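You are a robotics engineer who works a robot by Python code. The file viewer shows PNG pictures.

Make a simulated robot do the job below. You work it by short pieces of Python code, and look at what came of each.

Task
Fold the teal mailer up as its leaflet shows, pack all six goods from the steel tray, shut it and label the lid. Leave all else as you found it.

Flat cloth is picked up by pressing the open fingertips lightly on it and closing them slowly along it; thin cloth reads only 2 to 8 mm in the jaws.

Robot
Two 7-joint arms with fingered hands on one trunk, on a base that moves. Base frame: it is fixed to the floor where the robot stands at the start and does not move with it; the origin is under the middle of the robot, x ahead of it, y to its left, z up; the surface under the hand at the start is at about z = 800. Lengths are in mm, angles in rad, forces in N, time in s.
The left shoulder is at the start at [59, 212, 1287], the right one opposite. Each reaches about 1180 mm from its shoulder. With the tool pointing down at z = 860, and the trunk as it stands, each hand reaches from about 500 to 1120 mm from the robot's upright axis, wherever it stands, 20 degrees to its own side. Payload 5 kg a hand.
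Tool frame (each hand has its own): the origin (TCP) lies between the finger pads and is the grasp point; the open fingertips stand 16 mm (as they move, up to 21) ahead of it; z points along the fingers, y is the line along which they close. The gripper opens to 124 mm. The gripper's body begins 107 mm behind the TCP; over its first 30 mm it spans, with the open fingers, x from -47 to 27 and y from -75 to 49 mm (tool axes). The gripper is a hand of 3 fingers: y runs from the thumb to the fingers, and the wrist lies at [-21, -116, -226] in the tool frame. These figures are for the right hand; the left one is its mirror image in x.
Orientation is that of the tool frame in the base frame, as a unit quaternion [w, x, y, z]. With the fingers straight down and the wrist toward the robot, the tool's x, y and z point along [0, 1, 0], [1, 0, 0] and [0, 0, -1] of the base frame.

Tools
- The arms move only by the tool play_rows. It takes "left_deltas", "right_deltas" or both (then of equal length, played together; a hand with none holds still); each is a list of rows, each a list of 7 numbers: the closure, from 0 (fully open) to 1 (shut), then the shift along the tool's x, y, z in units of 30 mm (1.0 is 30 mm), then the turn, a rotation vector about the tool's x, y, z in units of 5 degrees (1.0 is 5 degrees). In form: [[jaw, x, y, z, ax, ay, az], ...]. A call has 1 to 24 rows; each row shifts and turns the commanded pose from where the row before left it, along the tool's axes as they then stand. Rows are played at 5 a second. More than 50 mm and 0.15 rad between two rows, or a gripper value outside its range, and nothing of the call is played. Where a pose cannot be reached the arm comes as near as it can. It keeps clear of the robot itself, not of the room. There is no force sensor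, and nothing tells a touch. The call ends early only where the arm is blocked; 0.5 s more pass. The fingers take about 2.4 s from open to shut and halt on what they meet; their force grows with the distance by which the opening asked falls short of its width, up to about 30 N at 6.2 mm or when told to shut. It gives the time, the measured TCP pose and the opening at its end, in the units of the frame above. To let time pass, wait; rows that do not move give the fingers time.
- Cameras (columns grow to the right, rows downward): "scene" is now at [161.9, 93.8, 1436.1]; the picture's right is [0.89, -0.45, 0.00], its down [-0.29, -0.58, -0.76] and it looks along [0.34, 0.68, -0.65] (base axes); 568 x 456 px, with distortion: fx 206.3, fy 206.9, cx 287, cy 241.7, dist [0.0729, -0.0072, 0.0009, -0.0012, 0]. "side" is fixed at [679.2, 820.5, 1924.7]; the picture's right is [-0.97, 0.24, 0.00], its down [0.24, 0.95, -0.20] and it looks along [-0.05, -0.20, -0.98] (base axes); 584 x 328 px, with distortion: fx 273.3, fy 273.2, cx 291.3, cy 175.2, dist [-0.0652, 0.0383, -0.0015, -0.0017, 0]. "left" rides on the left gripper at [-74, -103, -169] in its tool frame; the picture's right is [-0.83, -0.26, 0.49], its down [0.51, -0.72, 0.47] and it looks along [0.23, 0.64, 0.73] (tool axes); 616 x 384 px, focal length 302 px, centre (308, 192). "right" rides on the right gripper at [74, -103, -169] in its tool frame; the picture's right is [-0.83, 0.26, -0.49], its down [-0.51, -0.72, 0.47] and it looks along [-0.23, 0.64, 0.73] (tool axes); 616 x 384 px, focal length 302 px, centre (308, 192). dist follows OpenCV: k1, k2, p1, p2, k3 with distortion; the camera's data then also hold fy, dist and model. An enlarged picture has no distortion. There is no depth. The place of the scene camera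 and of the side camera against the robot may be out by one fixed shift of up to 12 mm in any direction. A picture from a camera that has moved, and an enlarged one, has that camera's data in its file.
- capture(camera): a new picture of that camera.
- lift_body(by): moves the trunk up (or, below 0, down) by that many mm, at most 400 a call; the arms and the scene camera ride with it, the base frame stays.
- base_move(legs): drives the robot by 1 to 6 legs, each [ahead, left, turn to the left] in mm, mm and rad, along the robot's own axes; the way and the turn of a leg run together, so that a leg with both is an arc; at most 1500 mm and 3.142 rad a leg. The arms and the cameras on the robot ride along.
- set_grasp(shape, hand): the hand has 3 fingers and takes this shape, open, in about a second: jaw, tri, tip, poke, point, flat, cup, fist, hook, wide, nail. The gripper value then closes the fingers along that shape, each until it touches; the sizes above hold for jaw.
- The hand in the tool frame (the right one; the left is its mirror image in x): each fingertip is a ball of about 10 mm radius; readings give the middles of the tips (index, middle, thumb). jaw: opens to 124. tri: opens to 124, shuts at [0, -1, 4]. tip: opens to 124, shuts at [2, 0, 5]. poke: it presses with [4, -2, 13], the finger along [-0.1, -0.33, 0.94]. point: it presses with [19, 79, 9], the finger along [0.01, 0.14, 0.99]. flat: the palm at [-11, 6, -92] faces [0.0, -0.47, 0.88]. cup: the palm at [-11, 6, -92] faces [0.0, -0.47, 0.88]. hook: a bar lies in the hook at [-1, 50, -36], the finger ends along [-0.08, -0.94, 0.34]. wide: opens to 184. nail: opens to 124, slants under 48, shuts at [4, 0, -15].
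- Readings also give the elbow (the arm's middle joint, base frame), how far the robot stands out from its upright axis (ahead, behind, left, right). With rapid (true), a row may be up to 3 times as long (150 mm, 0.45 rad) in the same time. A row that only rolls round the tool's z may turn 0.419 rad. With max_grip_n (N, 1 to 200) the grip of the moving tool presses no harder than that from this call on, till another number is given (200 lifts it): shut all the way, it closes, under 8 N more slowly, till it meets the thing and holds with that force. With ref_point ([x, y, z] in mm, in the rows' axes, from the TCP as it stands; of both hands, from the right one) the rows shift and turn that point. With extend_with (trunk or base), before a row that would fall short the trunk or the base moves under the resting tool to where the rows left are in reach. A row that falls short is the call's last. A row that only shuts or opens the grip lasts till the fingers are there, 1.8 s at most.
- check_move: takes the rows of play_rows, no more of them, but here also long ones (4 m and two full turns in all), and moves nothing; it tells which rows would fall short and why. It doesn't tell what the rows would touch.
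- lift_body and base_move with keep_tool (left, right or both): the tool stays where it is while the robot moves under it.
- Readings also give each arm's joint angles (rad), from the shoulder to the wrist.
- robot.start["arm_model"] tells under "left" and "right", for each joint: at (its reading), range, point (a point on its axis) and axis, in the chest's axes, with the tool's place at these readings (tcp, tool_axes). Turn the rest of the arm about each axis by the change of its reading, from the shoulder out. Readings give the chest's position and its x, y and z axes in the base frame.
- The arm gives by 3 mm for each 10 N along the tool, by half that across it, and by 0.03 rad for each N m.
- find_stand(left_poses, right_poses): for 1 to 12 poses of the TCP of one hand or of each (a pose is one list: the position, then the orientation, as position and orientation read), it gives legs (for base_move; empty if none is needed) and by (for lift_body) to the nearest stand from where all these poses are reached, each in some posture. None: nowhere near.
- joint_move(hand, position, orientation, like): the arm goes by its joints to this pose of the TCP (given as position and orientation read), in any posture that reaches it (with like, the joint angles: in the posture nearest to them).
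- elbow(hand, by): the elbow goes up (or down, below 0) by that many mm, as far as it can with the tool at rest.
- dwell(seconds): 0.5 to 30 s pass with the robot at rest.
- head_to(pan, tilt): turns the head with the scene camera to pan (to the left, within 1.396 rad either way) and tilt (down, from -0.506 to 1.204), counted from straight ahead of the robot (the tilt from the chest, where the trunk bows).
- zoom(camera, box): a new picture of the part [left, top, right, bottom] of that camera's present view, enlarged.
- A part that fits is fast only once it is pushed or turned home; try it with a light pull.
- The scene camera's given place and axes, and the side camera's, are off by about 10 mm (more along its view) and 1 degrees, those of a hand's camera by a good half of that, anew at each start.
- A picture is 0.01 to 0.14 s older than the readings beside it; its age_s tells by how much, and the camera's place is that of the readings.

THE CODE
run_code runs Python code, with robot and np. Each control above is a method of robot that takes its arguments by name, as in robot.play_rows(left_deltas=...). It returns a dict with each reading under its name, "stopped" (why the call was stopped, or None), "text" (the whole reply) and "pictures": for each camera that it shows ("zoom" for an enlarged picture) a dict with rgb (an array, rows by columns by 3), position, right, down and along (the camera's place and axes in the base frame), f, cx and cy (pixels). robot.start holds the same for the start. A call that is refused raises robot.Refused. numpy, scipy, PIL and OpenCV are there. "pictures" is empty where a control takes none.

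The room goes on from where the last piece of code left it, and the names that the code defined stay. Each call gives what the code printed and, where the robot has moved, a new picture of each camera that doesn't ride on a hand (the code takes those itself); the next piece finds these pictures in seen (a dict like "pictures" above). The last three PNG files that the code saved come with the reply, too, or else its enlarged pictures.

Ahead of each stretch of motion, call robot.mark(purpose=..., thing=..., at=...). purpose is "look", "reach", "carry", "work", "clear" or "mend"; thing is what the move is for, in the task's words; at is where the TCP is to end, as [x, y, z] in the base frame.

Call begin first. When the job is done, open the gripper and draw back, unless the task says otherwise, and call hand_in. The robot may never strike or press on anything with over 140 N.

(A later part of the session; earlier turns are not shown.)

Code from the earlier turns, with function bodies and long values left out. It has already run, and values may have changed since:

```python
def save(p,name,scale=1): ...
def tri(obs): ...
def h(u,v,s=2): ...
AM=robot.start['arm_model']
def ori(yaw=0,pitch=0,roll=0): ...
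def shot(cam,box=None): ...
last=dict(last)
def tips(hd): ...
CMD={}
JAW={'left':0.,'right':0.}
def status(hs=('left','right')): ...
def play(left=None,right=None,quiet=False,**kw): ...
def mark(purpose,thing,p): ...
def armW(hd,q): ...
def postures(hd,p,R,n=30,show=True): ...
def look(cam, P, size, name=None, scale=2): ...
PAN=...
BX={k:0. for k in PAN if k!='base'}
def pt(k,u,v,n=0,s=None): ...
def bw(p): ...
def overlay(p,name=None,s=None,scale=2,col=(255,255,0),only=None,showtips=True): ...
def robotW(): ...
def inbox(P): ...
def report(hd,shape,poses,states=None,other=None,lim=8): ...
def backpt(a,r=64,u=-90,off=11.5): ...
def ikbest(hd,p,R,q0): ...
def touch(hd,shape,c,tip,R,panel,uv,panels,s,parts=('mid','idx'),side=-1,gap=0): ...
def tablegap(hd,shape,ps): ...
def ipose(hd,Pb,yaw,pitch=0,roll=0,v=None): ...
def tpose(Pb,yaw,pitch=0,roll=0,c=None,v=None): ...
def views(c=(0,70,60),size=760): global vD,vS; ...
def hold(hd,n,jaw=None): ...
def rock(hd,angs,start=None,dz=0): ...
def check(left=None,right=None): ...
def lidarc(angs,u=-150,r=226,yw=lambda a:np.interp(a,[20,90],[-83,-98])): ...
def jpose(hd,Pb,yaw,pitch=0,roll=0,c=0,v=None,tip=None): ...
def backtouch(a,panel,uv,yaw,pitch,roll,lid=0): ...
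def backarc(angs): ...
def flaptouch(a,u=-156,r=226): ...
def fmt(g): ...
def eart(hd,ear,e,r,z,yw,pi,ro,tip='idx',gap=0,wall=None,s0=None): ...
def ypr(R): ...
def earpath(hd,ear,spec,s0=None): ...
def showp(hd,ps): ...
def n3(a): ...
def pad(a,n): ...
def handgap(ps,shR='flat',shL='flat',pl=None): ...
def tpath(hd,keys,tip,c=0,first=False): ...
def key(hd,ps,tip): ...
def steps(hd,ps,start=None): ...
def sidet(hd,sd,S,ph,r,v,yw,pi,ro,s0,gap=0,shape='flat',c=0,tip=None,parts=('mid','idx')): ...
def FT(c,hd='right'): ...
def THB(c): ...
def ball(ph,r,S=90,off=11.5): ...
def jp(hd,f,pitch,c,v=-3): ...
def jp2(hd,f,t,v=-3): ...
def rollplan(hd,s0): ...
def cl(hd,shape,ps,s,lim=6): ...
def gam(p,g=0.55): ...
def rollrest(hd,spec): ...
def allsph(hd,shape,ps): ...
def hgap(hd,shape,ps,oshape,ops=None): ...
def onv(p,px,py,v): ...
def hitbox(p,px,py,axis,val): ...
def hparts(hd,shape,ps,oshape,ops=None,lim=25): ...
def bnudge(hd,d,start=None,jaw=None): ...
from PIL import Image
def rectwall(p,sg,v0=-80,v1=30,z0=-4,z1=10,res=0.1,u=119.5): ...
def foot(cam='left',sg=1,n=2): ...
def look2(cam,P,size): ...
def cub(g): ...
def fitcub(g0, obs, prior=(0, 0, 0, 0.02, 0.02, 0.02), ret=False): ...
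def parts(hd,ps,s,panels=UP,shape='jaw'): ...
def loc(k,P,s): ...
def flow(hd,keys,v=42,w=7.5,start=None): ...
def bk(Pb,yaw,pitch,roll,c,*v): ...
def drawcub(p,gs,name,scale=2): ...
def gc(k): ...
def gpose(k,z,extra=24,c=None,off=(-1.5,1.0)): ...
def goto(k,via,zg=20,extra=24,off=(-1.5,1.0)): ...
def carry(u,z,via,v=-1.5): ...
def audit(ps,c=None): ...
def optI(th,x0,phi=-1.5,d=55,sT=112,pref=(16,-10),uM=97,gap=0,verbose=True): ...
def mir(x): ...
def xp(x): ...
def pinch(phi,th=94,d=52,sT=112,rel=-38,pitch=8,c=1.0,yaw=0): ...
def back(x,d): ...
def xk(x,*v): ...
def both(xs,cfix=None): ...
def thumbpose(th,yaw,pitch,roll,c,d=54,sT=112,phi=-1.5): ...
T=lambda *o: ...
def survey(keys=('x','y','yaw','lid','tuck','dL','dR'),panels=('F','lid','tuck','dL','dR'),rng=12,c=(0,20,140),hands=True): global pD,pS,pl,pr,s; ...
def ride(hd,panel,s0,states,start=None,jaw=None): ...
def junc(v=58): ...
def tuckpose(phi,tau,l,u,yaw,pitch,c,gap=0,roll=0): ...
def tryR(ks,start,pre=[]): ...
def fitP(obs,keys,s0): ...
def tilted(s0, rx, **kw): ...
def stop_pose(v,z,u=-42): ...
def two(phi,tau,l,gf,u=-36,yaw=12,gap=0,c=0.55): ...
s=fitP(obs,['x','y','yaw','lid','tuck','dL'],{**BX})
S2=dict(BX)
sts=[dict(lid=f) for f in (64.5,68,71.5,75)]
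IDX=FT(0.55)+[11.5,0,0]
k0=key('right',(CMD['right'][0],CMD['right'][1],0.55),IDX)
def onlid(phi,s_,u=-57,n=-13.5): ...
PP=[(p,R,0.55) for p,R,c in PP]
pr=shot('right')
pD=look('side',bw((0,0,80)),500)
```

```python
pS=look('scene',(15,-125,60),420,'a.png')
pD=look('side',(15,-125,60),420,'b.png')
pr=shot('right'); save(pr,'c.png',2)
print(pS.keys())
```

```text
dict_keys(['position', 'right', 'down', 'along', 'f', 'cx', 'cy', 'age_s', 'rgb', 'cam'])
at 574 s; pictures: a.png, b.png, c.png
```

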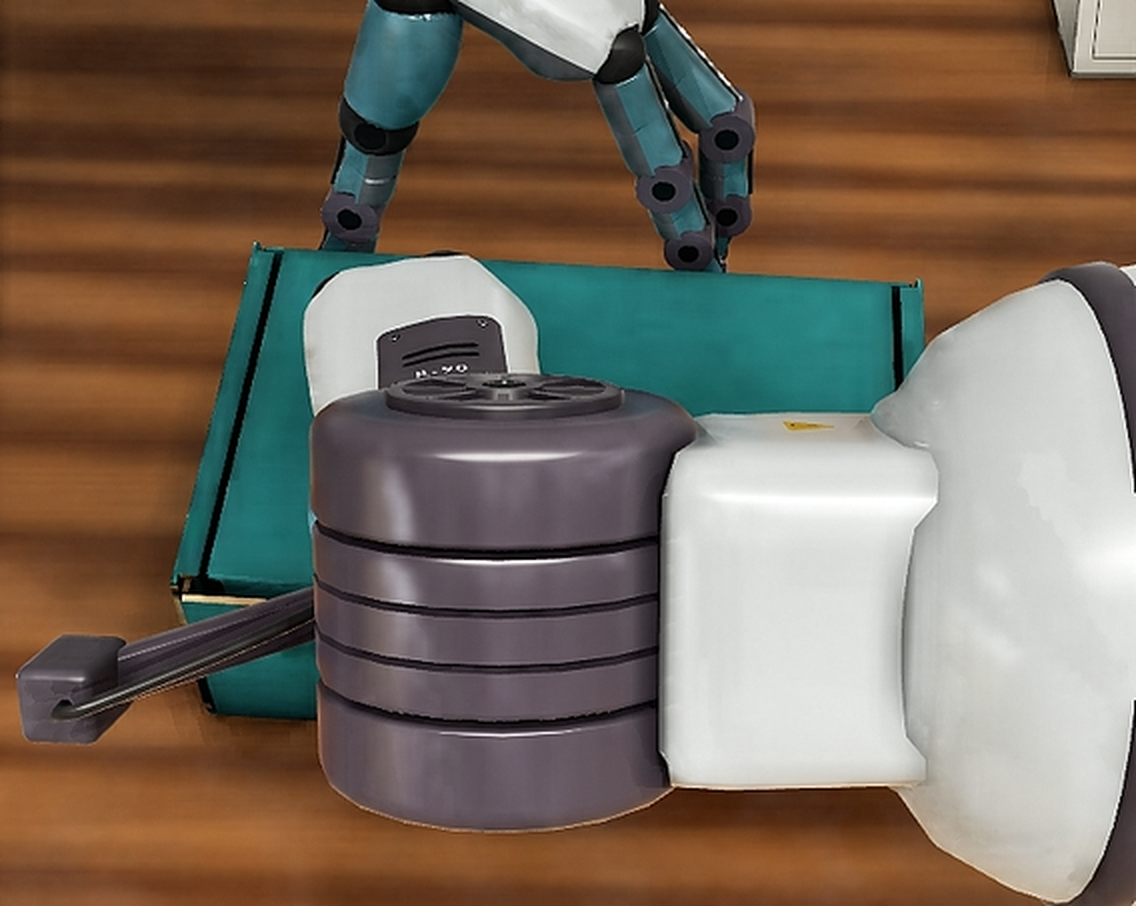

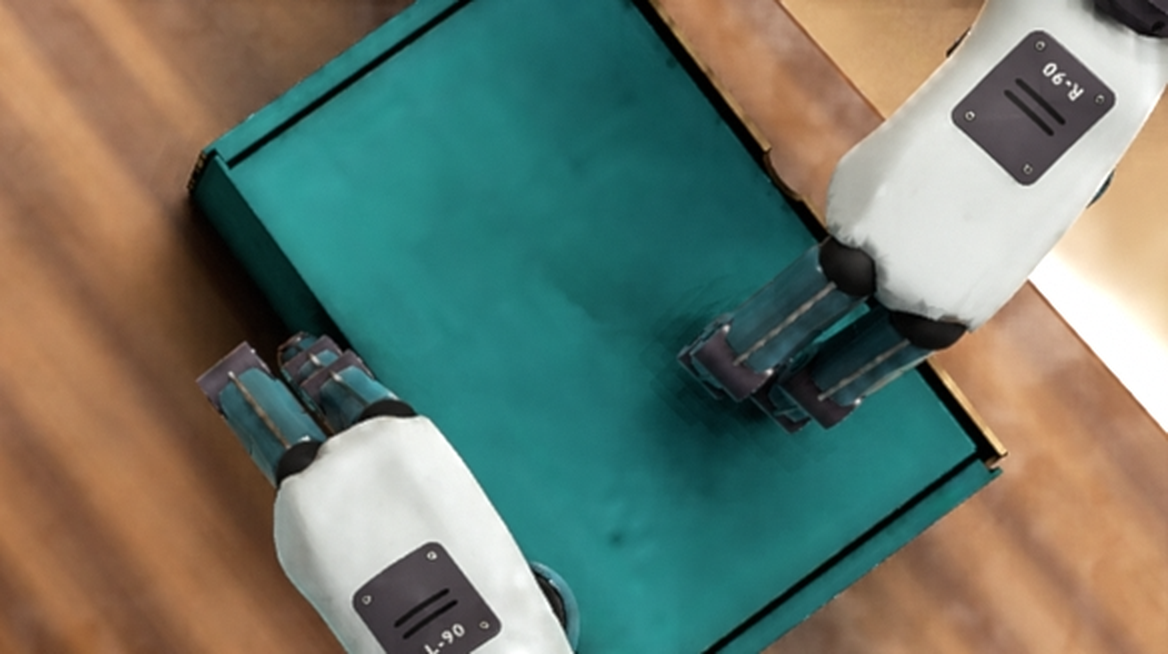

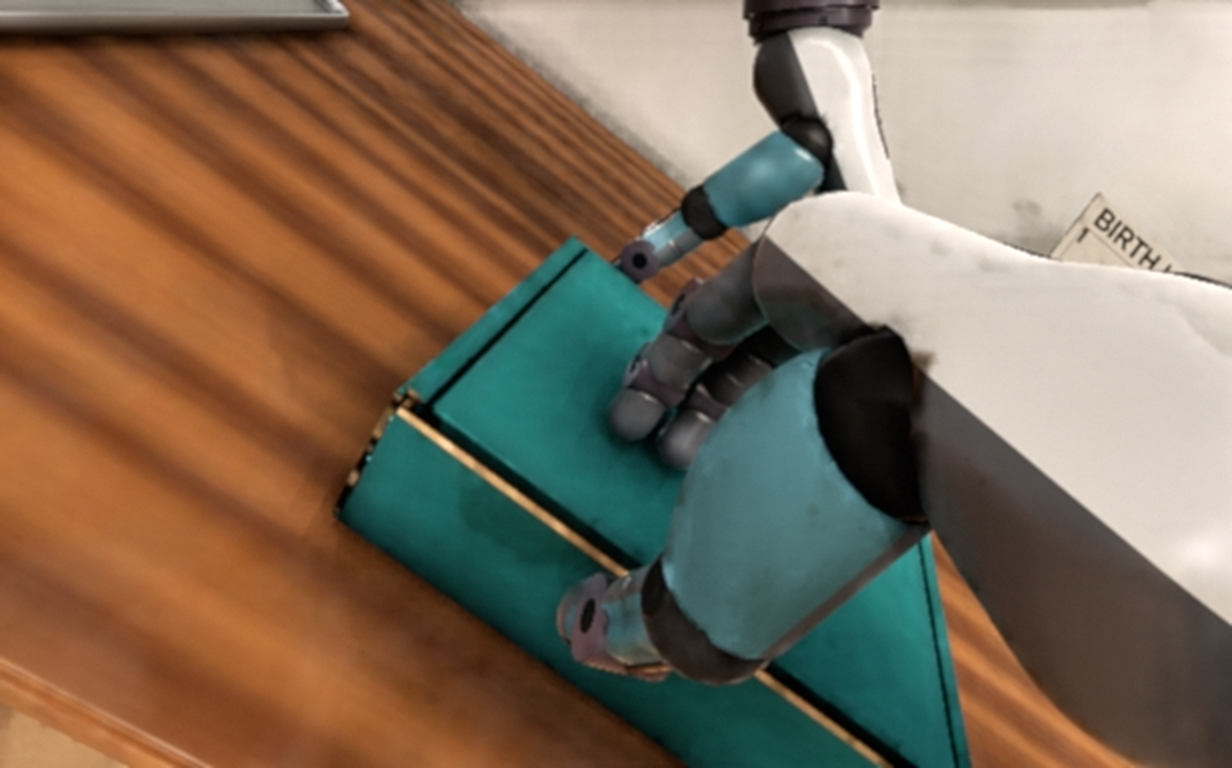

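```python
print({k:(v[0],v[1],v[2],v[3]) for k,v in PAN.items() if k in('F','B','lid','tuck','spR','SR','IR')})
BXold=dict(BX)
BX['y']-=6; BX['x']-=1
survey(keys=('x','y','yaw','lid'),panels=('F','lid','spL','spR'),rng=8,c=(0,0,60))
print({k:round(s[k],1) for k in('x','y','yaw','lid')})
```

```text
{'F': ('base', (0, -81), (-1, 0), [(-125, -81), (125, -81), (125, -162), (11, -162), (8, -154), (0, -151), (-8, -154), (-11, -162), (-125, -162)]), 'B': ('base', (0, 81), (1, 0), [(-125, 81), (125, 81), (125, 163), (-125, 163)]), 'lid': ('B', (0, 163), (1, 0), [(-117, 163), (117, 163), (117, 322.5), (-117, 322.5)]), 'tuck': ('lid', (0, 322.5), (1, 0), [(-113, 322.5), (113, 322.5), (113, 378), (107, 392), (93, 398), (-93, 398), (-107, 392), (-113, 378)]), 'SR': ('base', (128.5, 0), (0, -1), [(128.5, -82), (209.5, -83), (209.5, 83), (128.5, 82)]), 'spR': ('SR', (209.5, 0), (0, -1), [(209.5, -78.5), (217, -78.5), (217, 78.5), (209.5, 78.5)]), 'IR': ('spR', (217, 0), (0, -1), [(217, -78.5), (295, -76), (295, -58), (298, -56), (298, -30), (295, -28), (295, 28), (298, 30), (298, 56), (295, 58), (295, 76), (217, 78.5)])}
fit {'x': 15.3, 'y': -129.8, 'yaw': -9.6, 'lid': 84.8} n [47, 111] med 0.27
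{'x': 15.3, 'y': -129.8, 'yaw': -9.6, 'lid': 84.8}
at 581 s; pictures: a.png, b.png, c.png
```

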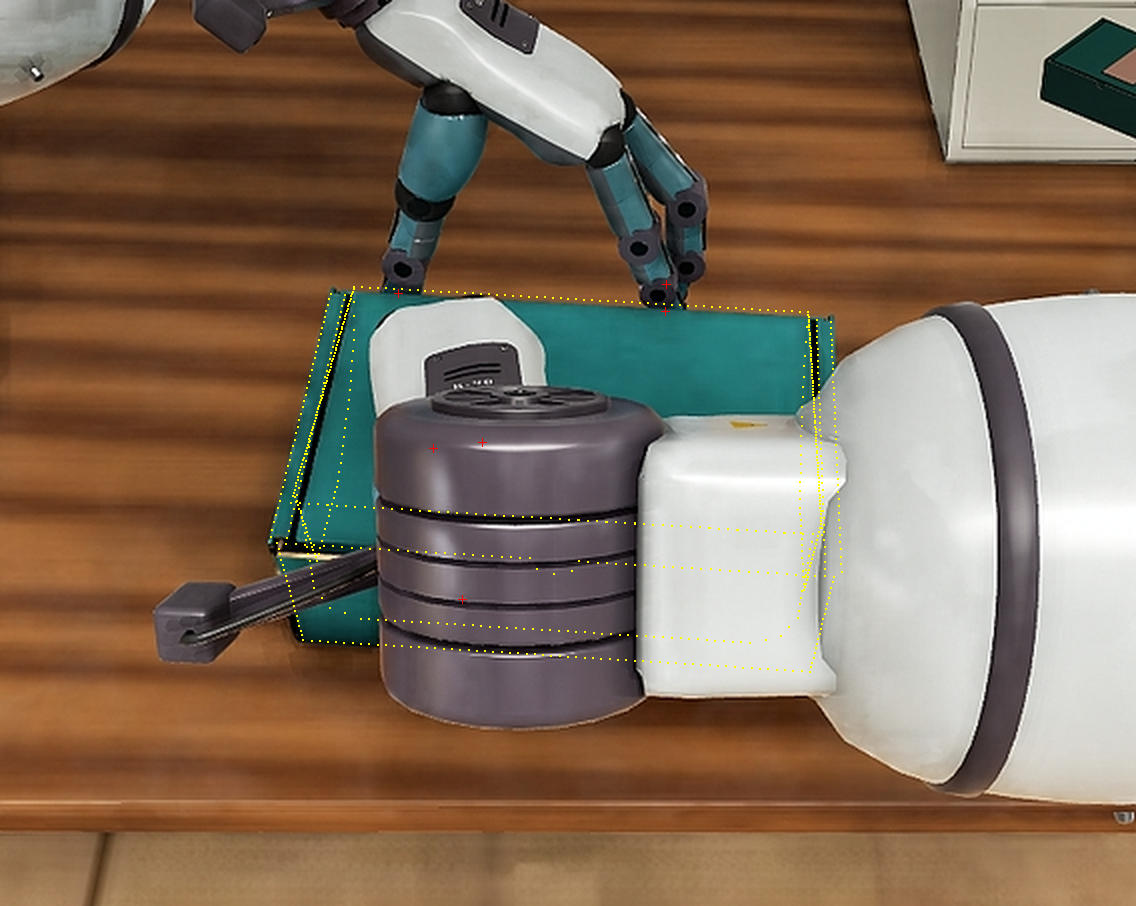

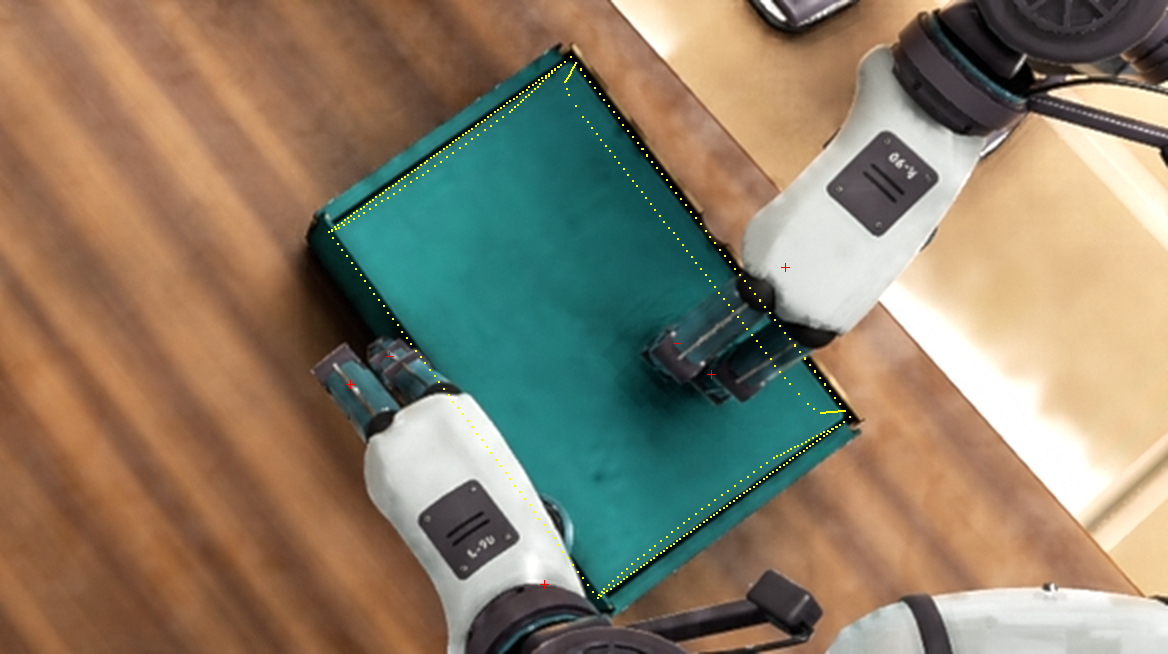

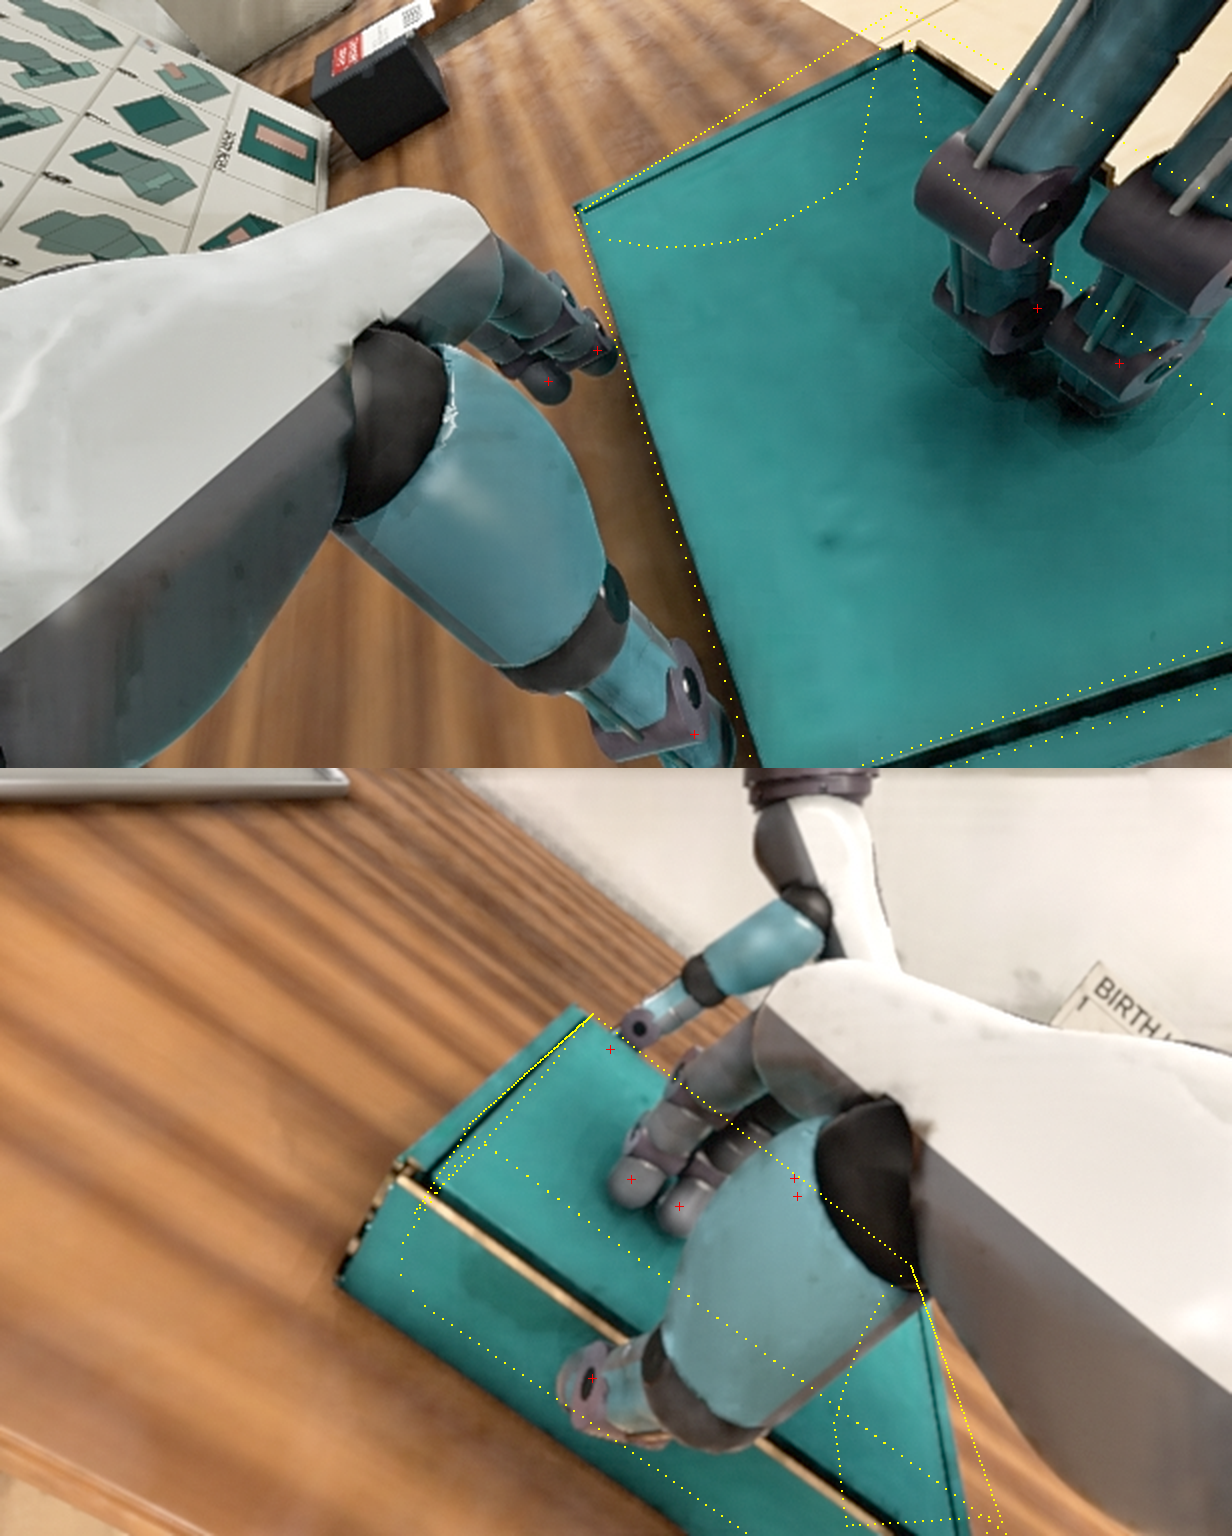

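```python
BX.update(x=s['x'],y=s['y'],yaw=s['yaw'],B=90,lid=90,tuck=90,F=90,dR=90,dL=90)
a=look('right',bw((-115,-75,83)),90); b=look('scene',bw((-115,-75,83)),90); c=look('left',bw((115,-75,83)),110); d=look('right',bw((115,-75,83)),110)
def rs(p,w=700):
    im=Image.fromarray(gam(p,0.75)['rgb']); return np.array(im.resize((w,int(w*0.66)),Image.LANCZOS))
Image.fromarray(np.vstack([np.hstack([rs(a),rs(b)]),np.hstack([rs(c),rs(d)])])).save('a.png')
print(inbox(tips('right')).round(1) if tips('right').ndim==1 else [inbox(t).round(1) for t in tips('right')],[inbox(t).round(1) for t in tips('left')])
```

```text
[array([-59.6, -32.2,  95.3]), array([-37.1, -27.8,  96. ]), array([ -38.6, -104.8,   79.5])] [array([44.7, 94.6, 67.1]), array([ 44.6, 119.8,  62.5]), array([-97.9,  98.9,  64.5])]
at 587 s; pictures: a.png
```

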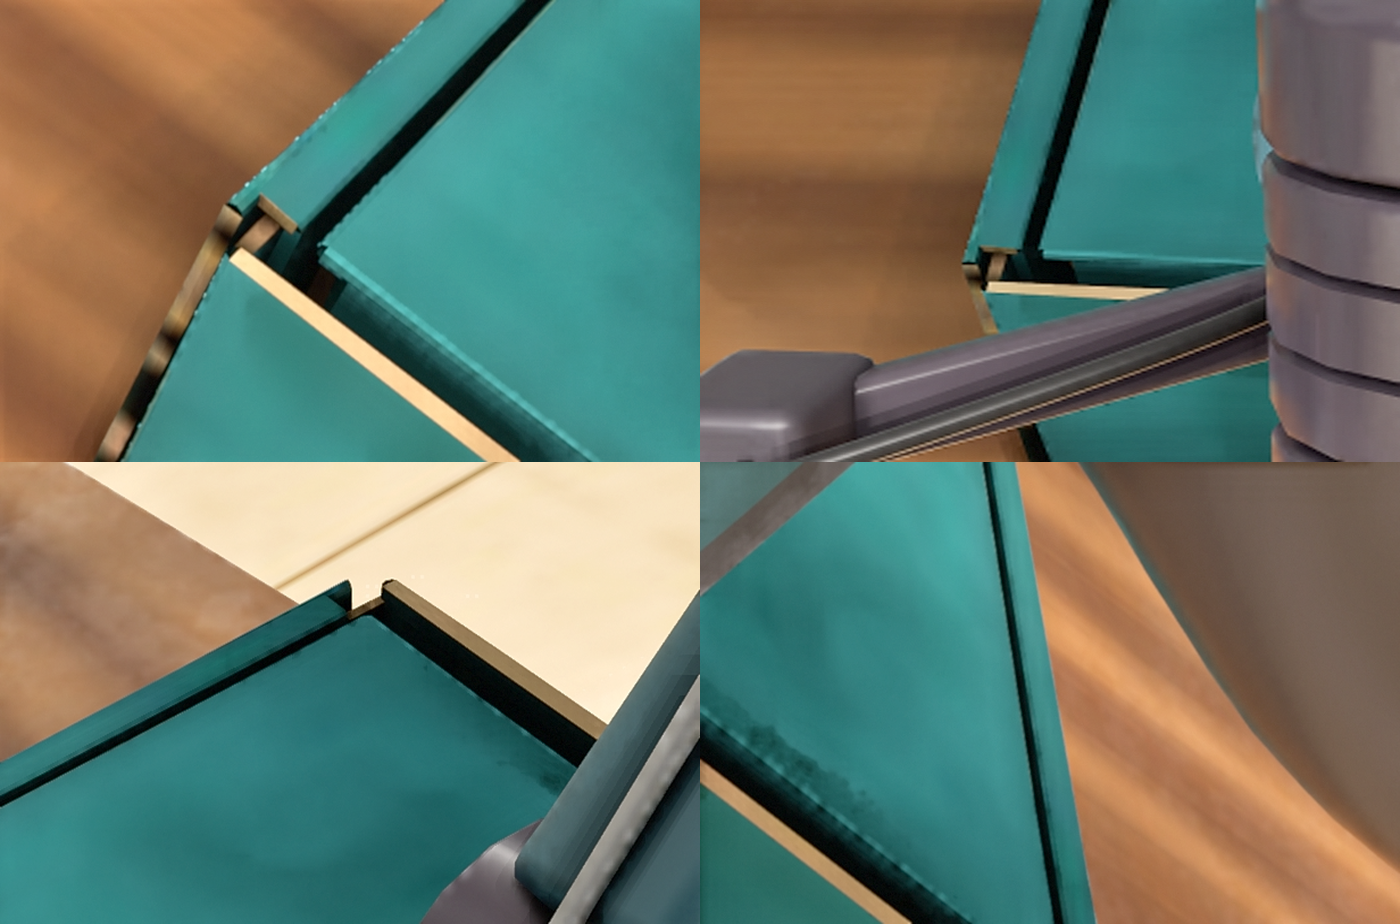

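```python
pS0=shot('scene'); save(pS0,'a.png',2)
LS=look('scene',(630,-10,60),260); LD=look('side',(630,-10,60),300); LL=look('left',(630,-10,60),300)
save(LS,'b.png',2)
Image.fromarray(np.vstack([np.array(Image.fromarray(LD['rgb']).resize((1168,656),Image.LANCZOS)),np.array(Image.fromarray(LL['rgb']).resize((1168,int(1168*LL['rgb'].shape[0]/LL['rgb'].shape[1])),Image.LANCZOS))])).save('c.png')
print(LS['rgb'].shape,LD['rgb'].shape,LL['rgb'].shape)
```

```text
(453, 568, 3) (327, 584, 3) (384, 616, 3)
at 594 s; pictures: a.png, b.png, c.png
```

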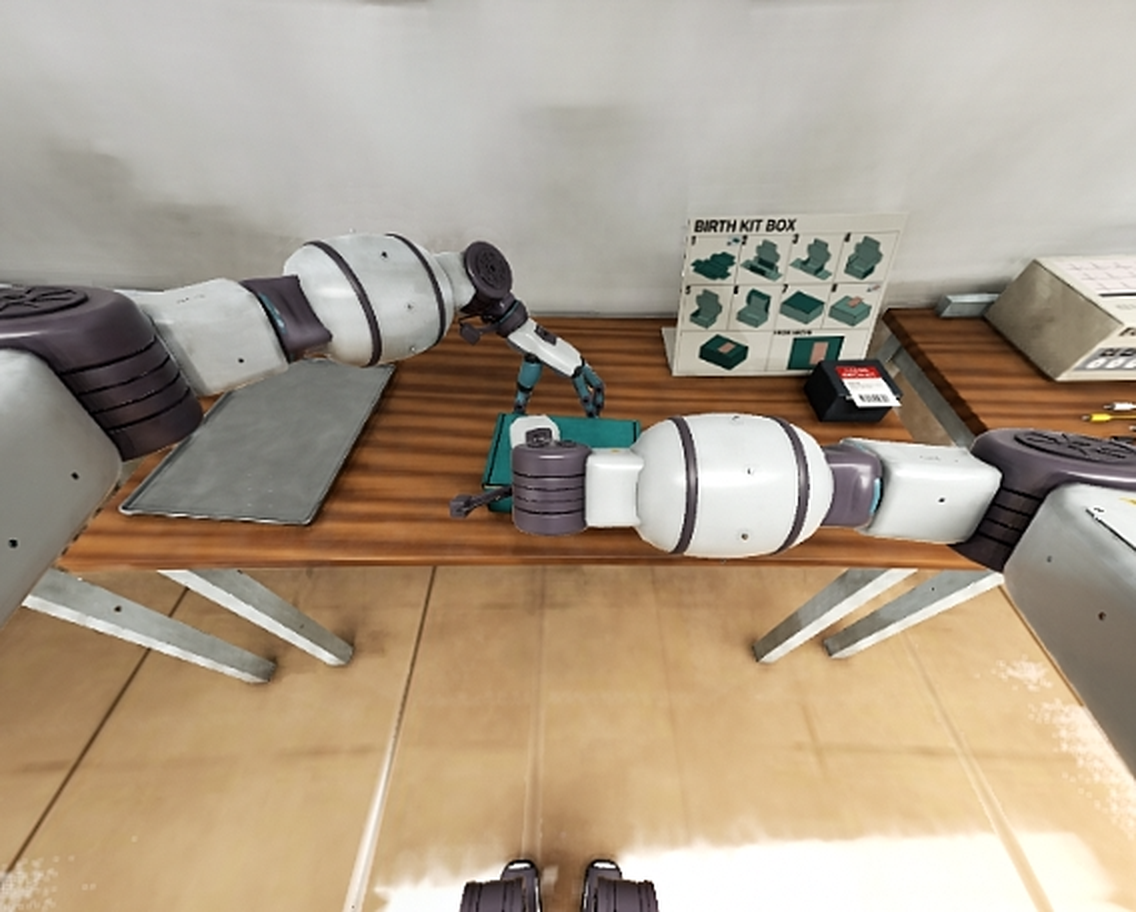

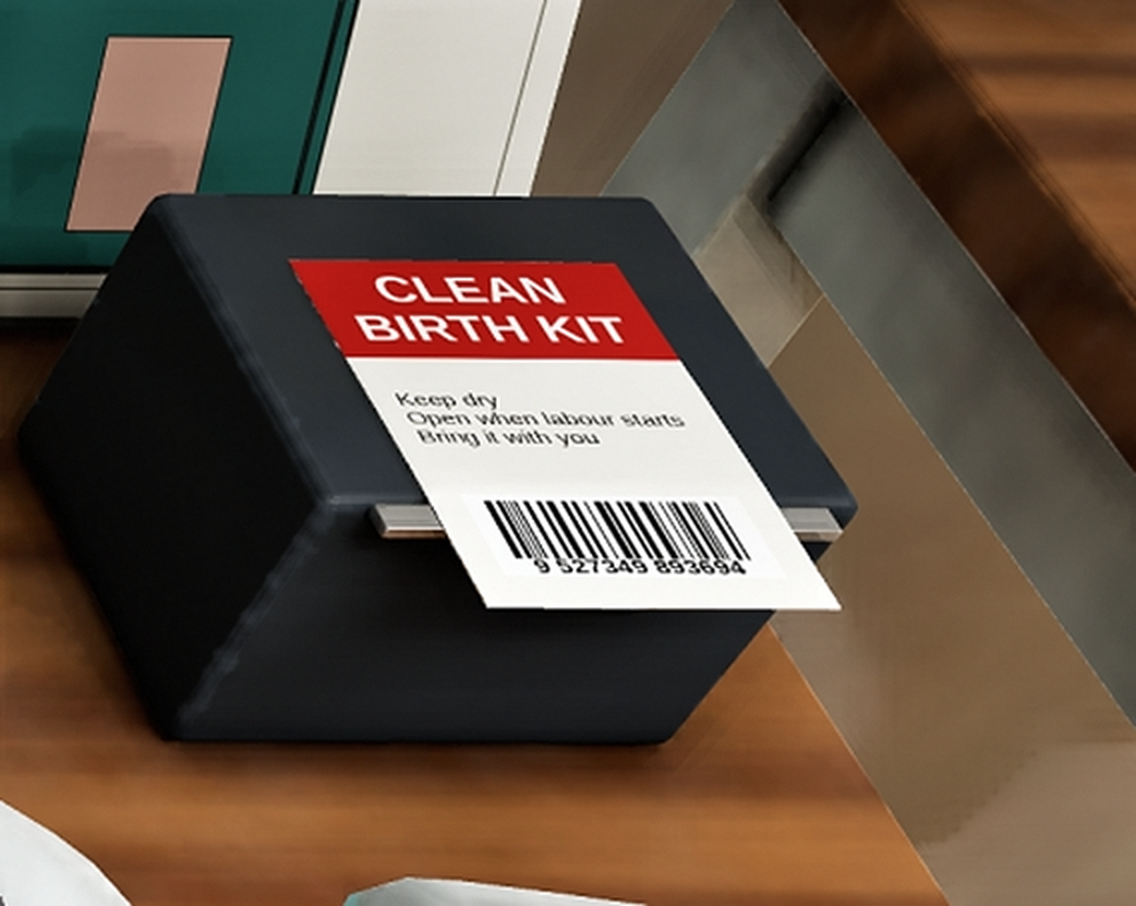

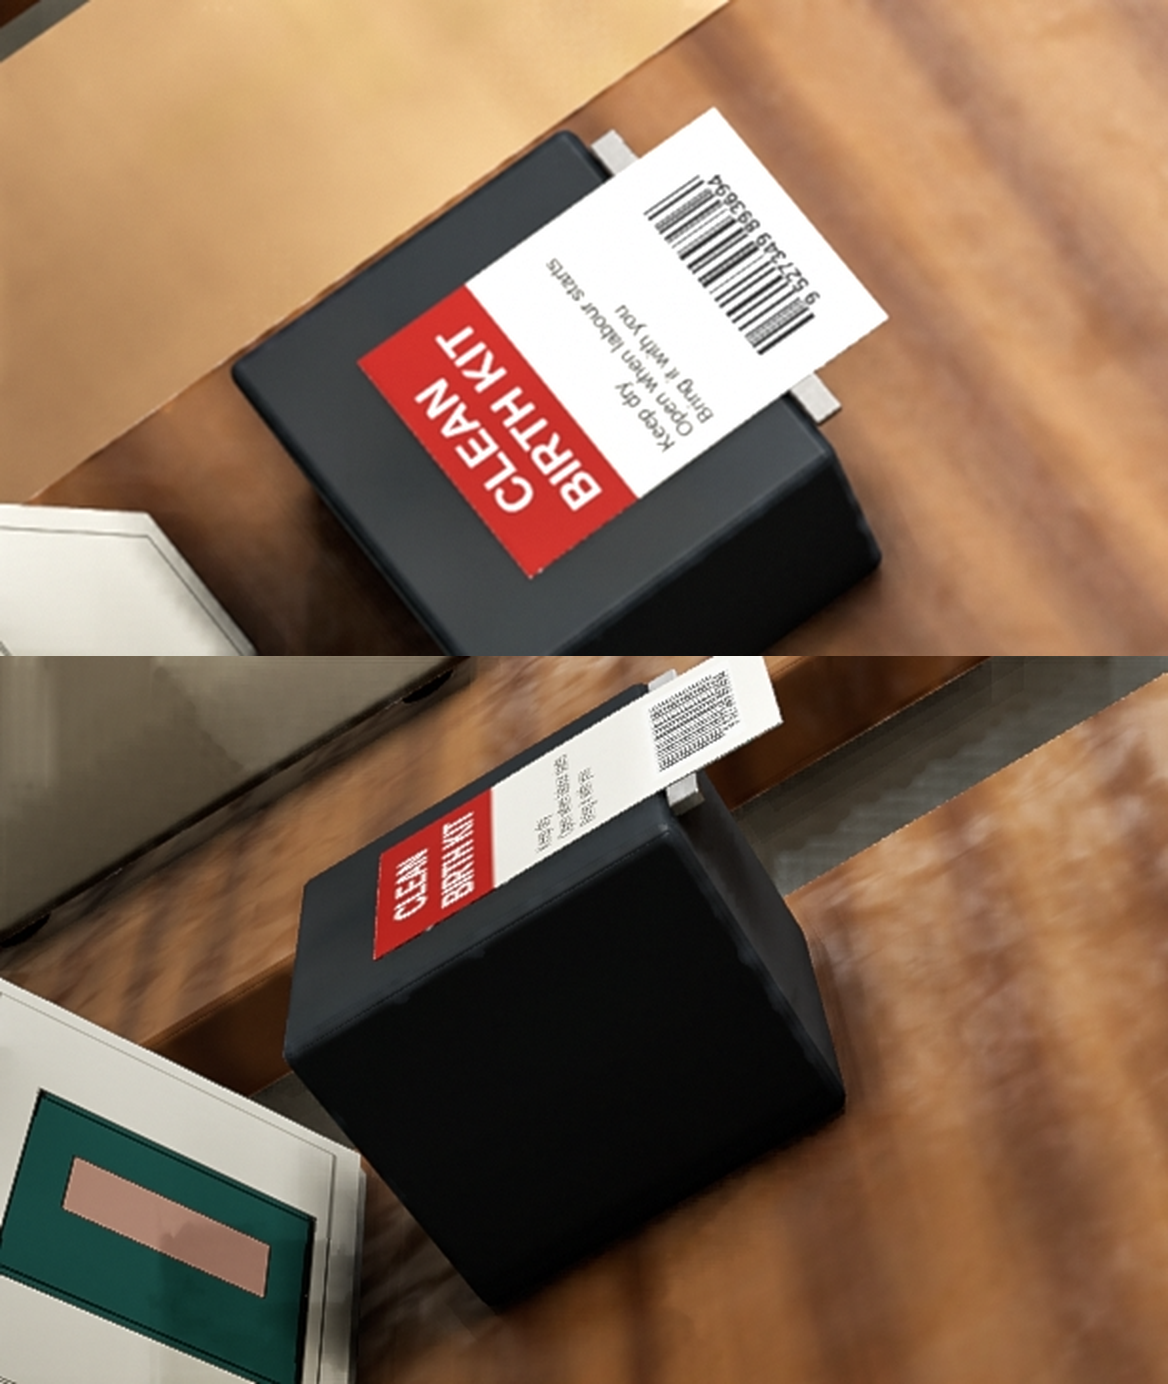

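```python
sl=1168/616
def hl(u,v): return h(u,v-656,sl)
obs={'NL':[(LS,*h(486,607)),(LD,*h(888,317)),(LL,*hl(783,721))],
 'NR':[(LS,*h(841,609)),(LD,*h(714,107))],
 'FL':[(LS,*h(289,260)),(LD,*h(532,578)),(LL,*hl(373,960))],
 'FR':[(LS,*h(614,263)),(LD,*h(357,360)),(LL,*hl(380,854))],
 'barL':[(LS,*h(384,531)),(LD,*h(818,423)),(LL,*hl(705,790))],
 'dNL':[(LS,*h(322,503)),(LD,*h(832,458)),(LL,*hl(670,832))],
 'dFR':[(LS,*h(650,199)),(LD,*h(232,370)),(LL,*hl(304,886))],
 'dNLb':[(LS,*h(165,741)),(LD,*h(882,562)),(LL,*hl(846,1104))],
 'dNR':[(LS,*h(857,508)),(LD,*h(566,128))],
 'dFL':[(LS,*h(160,196)),(LL,*hl(284,1058))]}
LP={}
for k,o in obs.items():
    X,e=tri(o); LP[k]=X; print(k,X.round(1),np.round(e,1), tri(o[:2])[0].round(1))
print(np.linalg.norm(LP['NL']-LP['NR']),np.linalg.norm(LP['FL']-LP['FR']),np.linalg.norm(LP['NL']-LP['FL']),np.linalg.norm(LP['NR']-LP['FR']))
z1=shot('scene',[380,135,445,188]); save(z1,'a.png',2)
z2=shot('scene',[333,103,456,192]); save(z2,'b.png',2)
z3=shot('scene',[338,160,388,190]); save(z3,'c.png',2)
```

```text
NL [571.6 -66.5  72.1] [1.  0.6 0.9] [570.9 -66.8  73.8]
NR [646.4 -74.3  74.1] [0. 0.] [646.4 -74.3  74.1]
FL [582.4  47.   73.2] [1.2 0.9 1.1] [581.5  46.2  75.2]
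FR [658.6  39.7  73.3] [1.  1.  1.1] [657.6  39.   75.2]
barL [564.5 -38.5  69.4] [0.6 3.6 3.8] [566.  -35.7  67.5]
dNL [553.8 -30.3  70.2] [1.2 0.5 1.1] [553.1 -30.6  72. ]
dFR [681.3  64.   71.2] [1.3 0.8 1.1] [680.2  63.2  73.1]
dNLb [554.4 -30.7  -1.6] [0.8 0.4 0.8] [553.9 -30.9  -0.2]
dNR [669.8 -42.9  72.8] [0.1 0.1] [669.8 -42.9  72.8]
dFL [568.2  77.3  69.4] [0.8 0.8] [568.2  77.3  69.4]
75.2807118255365 76.54123090052775 114.02359802784947 114.63603291284892
at 598 s; pictures: a.png, b.png, c.png
```

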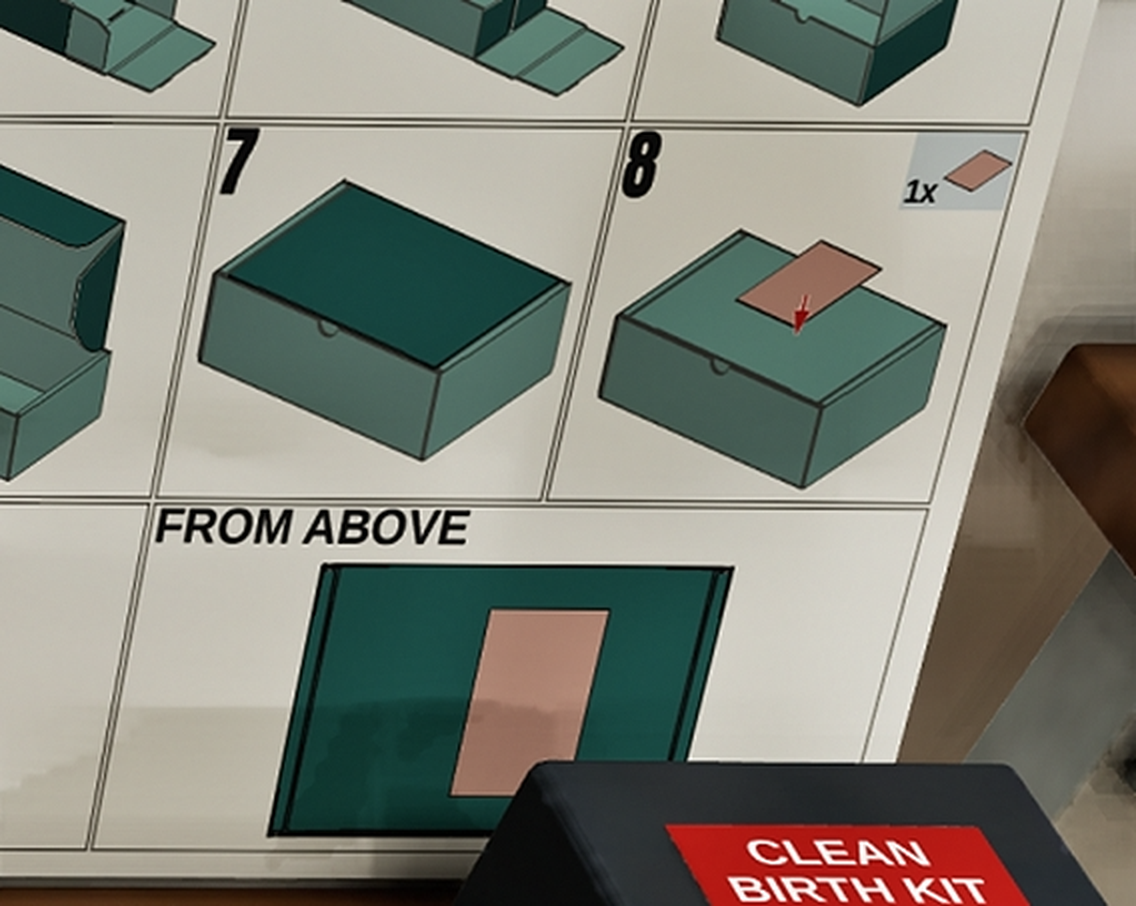

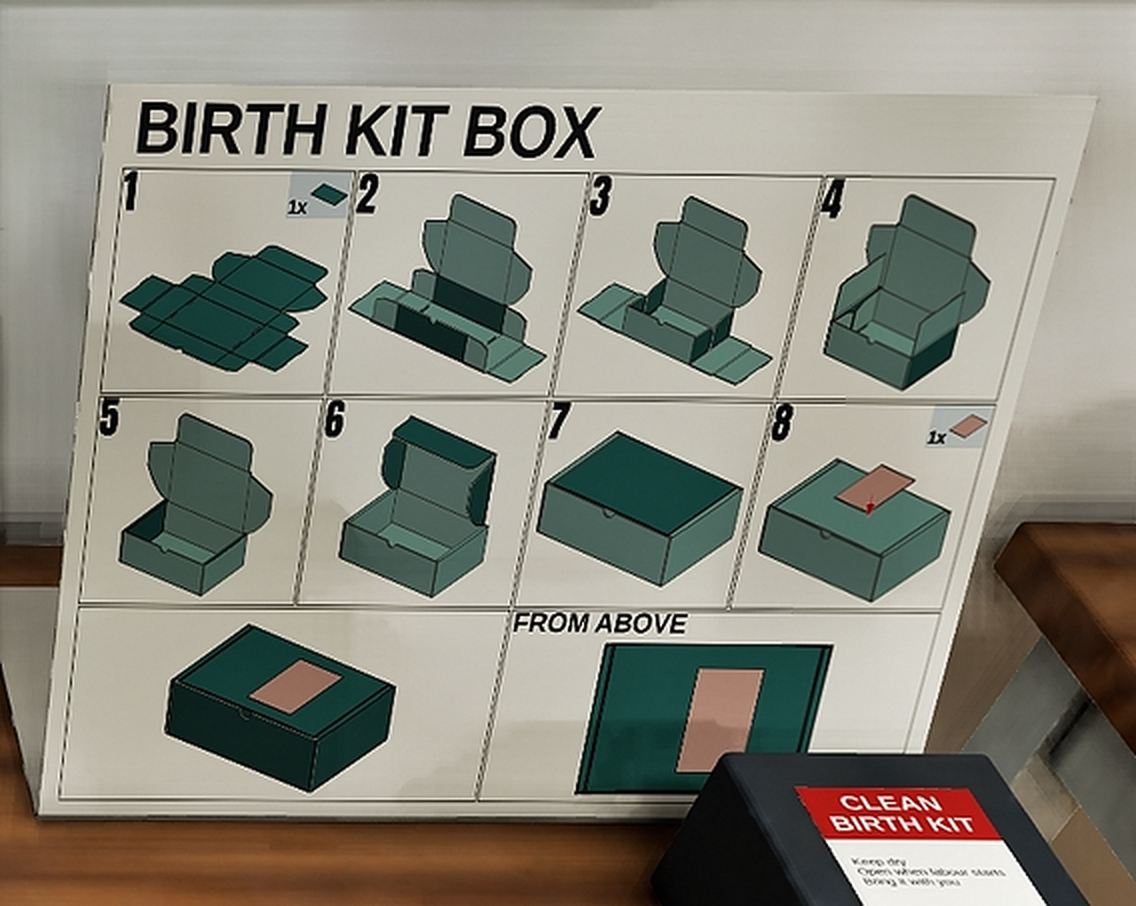

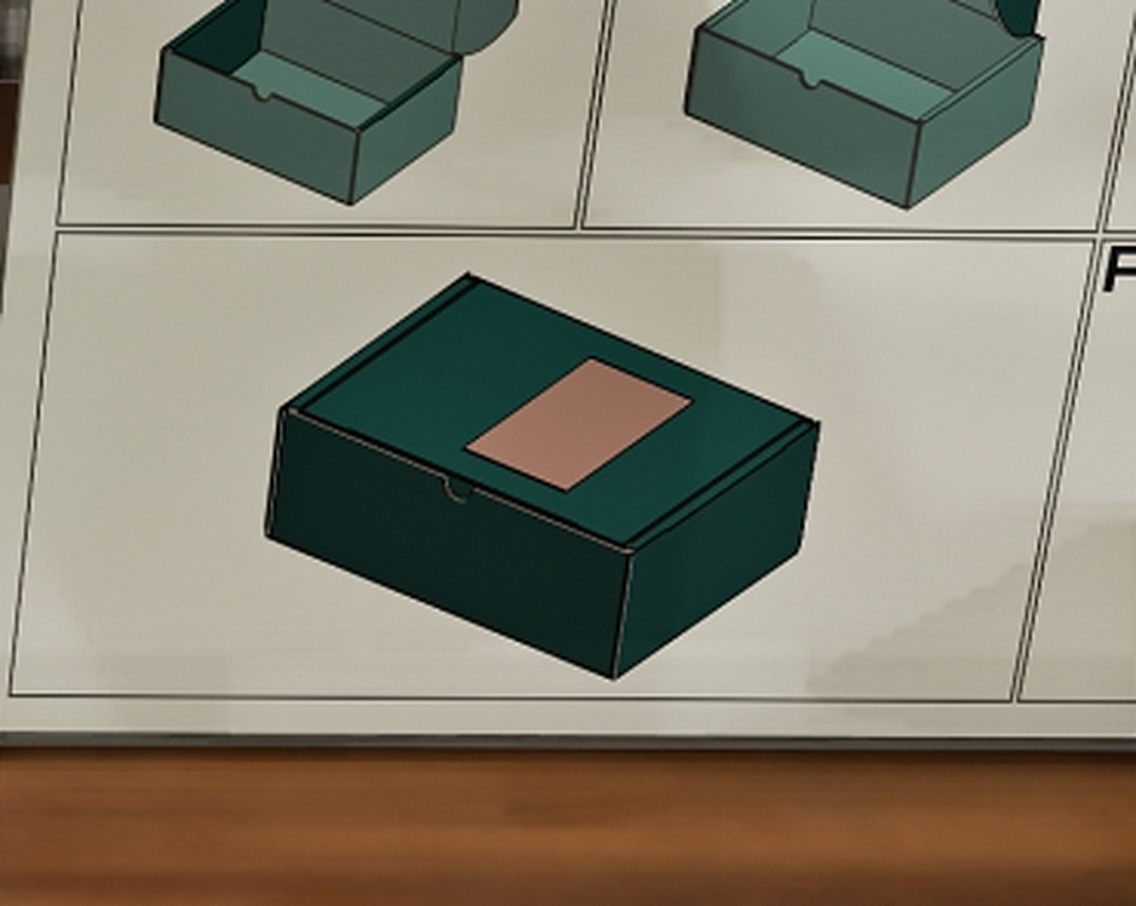

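```python
print(np.round(AM['right']['range'],2).tolist())
print(armW('right',np.array(last['right_joint angles'])).round(0))
print(armW('left',np.array(last['left_joint angles'])).round(0))
print(ori(0,60,0).round(2), robotW())
```

```text
[[-1.15, 2.97], [-0.4, 2.57], [-2.57, 2.57], [0.03, 2.51], [-2.86, 2.86], [-2.01, 2.01], [-3.0, 3.0]]
[[  76. -768.  486.]
 [ 159. -777.  486.]
 [ 246. -676.  431.]
 [ 419. -420.  296.]
 [ 280. -377.  282.]
 [ -19. -354.  286.]
 [ -19. -311.  250.]]
[[-178. -741.  486.]
 [-262. -733.  486.]
 [-309. -601.  455.]
 [-387. -282.  381.]
 [-314. -160.  347.]
 [-106.   47.  285.]
 [ -73.   36.  243.]]
[[-1.    0.    0.  ]
 [ 0.    0.5   0.87]
 [ 0.    0.87 -0.5 ]] (array([ -53.04, -773.14,  493.3 ]), np.float64(-5.97458540413463))
at 598 s; pictures: none, as the robot has not moved
```

```python
LZ=72.5
Ln=(LP['NL']+LP['NR'])/2; Lf=(LP['FL']+LP['FR'])/2
LY=np.degrees(np.arctan2(-(Lf-Ln)[0],(Lf-Ln)[1])); print('label near mid',Ln.round(1),'yaw',LY)
ev=np.array([-np.sin(np.radians(LY)),np.cos(np.radians(LY)),0]); eu=np.array([ev[1],-ev[0],0]); ez=np.array([0,0,1.])
L0=np.array([Ln[0],Ln[1],LZ])
def lk(a,b,z,pitch,c,*v,yaw=0): return (L0+a*eu+b*ev+z*ez,LY+yaw,pitch,0,c,*v)
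def inlab(P): d=np.asarray(P)-L0; return np.array([d@eu,d@ev,d[2]])
for p_ in (55,60,63):
  for c in (0.65,0.97,1):
    R=ori(0,p_,0); print(p_,c,'F',(R@FT(c)).round(1),'T',(R@THB(c)).round(1))
p0=CMD['right'][0]
ks=[(p0+[4,-4,35],0,15,0,0.55,25),(p0+[120,-5,95],-2,28,0,0.55),((430,-170,140),-5,50,0,0.65),lk(-2,-40,6,60,0.65,30)]
st=(CMD['right'][0],CMD['right'][1],JAW['right'])
R1=tryR(ks,st)
q=np.array(last['right_joint angles'])
for r in R1: q,e,m=ikbest('right',r[0],r[1],q)
print(q.round(2),armW('right',q).round(0))
g=lk(-2,12,2.5,60,0.65); q,e,m=ikbest('right',g[0],ori(*g[1:4]),q); print(q.round(2),e,armW('right',q).round(0)[3:])
postures('right',g[0],ori(*g[1:4]))
pp=bk((19.5,-45,119),0,70,0,1); print('place'); _=postures('right',pp[0],ori(*pp[1:4]))
```

```text
label near mid [609.  -70.4  73.1] yaw -5.776853757454818
55 0.65 F [ 3.5 22.2 23. ] T [  0.  -16.1 -28.2]
55 0.97 F [ 3.5 10.9  6.8] T [  0.   -4.9 -12.2]
55 1 F [3.5 9.8 5.3] T [  0.   -3.9 -10.7]
60 0.65 F [ 3.5 20.1 24.8] T [  0.  -13.6 -29.5]
60 0.97 F [ 3.5 10.3  7.8] T [  0.   -3.8 -12.6]
60 1 F [3.5 9.3 6.2] T [  0.   -2.9 -11. ]
63 0.65 F [ 3.5 18.8 25.8] T [  0.  -12.  -30.2]
63 0.97 F [3.5 9.8 8.3] T [  0.   -3.2 -12.8]
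63 1 F [3.5 9.  6.6] T [  0.   -2.3 -11.2]
right 20 rows: 
20 True
q4 [2.19 2.23 2.3  2.36 2.39 2.4  2.39 2.37 2.33 2.29 2.23 2.16 2.09 2.02 1.95 1.87 1.78 1.69 1.6  1.51]
q5 [ 0.25  0.23  0.18  0.1   0.01 -0.07 -0.17 -0.26 -0.36 -0.47 -0.59 -0.7  -0.81 -0.92 -1.02 -1.11 -1.19 -1.26 -1.33 -1.38]
q6 [-1.55 -1.57 -1.56 -1.52 -1.45 -1.37 -1.27 -1.17 -1.08 -0.99 -0.92 -0.87 -0.84 -0.82 -0.82 -0.82 -0.82 -0.83 -0.85 -0.86]
[ 1.28  1.3  -1.6   1.51 -1.38 -0.86  2.87] [[  76. -768.  486.]
 [ 159. -777.  486.]
 [ 300. -762.  461.]
 [ 621. -699.  380.]
 [ 638. -590.  284.]
 [ 599. -364.   91.]
 [ 604. -310.   98.]]
[ 1.31  1.21 -1.58  1.38 -1.4  -0.8   2.9 ] 8.685154617107993e-05 [[ 608. -661.  361.]
 [ 631. -549.  271.]
 [ 604. -312.   87.]
 [ 609. -258.   94.]]
[ 358. -680.   60.] 0.77 [ 0.59  0.37  0.42  1.38  1.81 -0.46 -1.5 ]
[ 428. -719.   93.] 0.97 [ 0.52  0.56  0.19  1.38 -0.81  0.27  1.35]
[ 465. -732.  118.] 1.07 [ 0.51  0.67  0.06  1.38 -0.26  0.21  0.93]
[ 497. -738.  147.] 1.14 [ 0.51  0.77 -0.07  1.38  0.35  0.22  0.42]
[ 544. -736.  202.] 1.14 [ 0.56  0.94 -0.33  1.38  1.06  0.34 -0.09]
[ 568. -727.  239.] 0.06 [ 0.64  1.03 -0.53  1.38 -1.85 -0.44  2.94]
[ 584. -715.  270.] 0.1 [ 0.74  1.1  -0.73  1.38 -1.71 -0.53  2.9 ]
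[ 600. -691.  317.] 0.12 [ 0.99  1.18 -1.12  1.38 -1.54 -0.67  2.89]
[ 607. -668.  352.] 1.08 [ 1.24  1.2  -1.49  1.38  1.71  0.78 -0.24]
[ 501. -441.  499.] 0.01 [-1.04  2.45 -0.04  1.38 -0.7  -1.44 -2.99]
place
[ 190. -824.    9.] 0.49 [ 0.24  0.11 -0.53  2.02 -1.7  -0.58  1.55]
[ 320. -738.   35.] 0.49 [ 0.47  0.39 -0.83  2.02 -1.48 -0.96  1.54]
[ -43. -868.   60.] 0.0 [ 0.06 -0.4  -0.16  2.02 -0.32  0.16 -0.12]
[ 396. -639.   92.] 0.49 [ 0.76  0.55 -1.18  2.02  1.81  1.28 -1.54]
[ 428. -495.  206.] 0.31 [ 1.25  0.59 -1.75  2.02  2.05  1.7  -1.39]
at 601 s; pictures: scene, side
```

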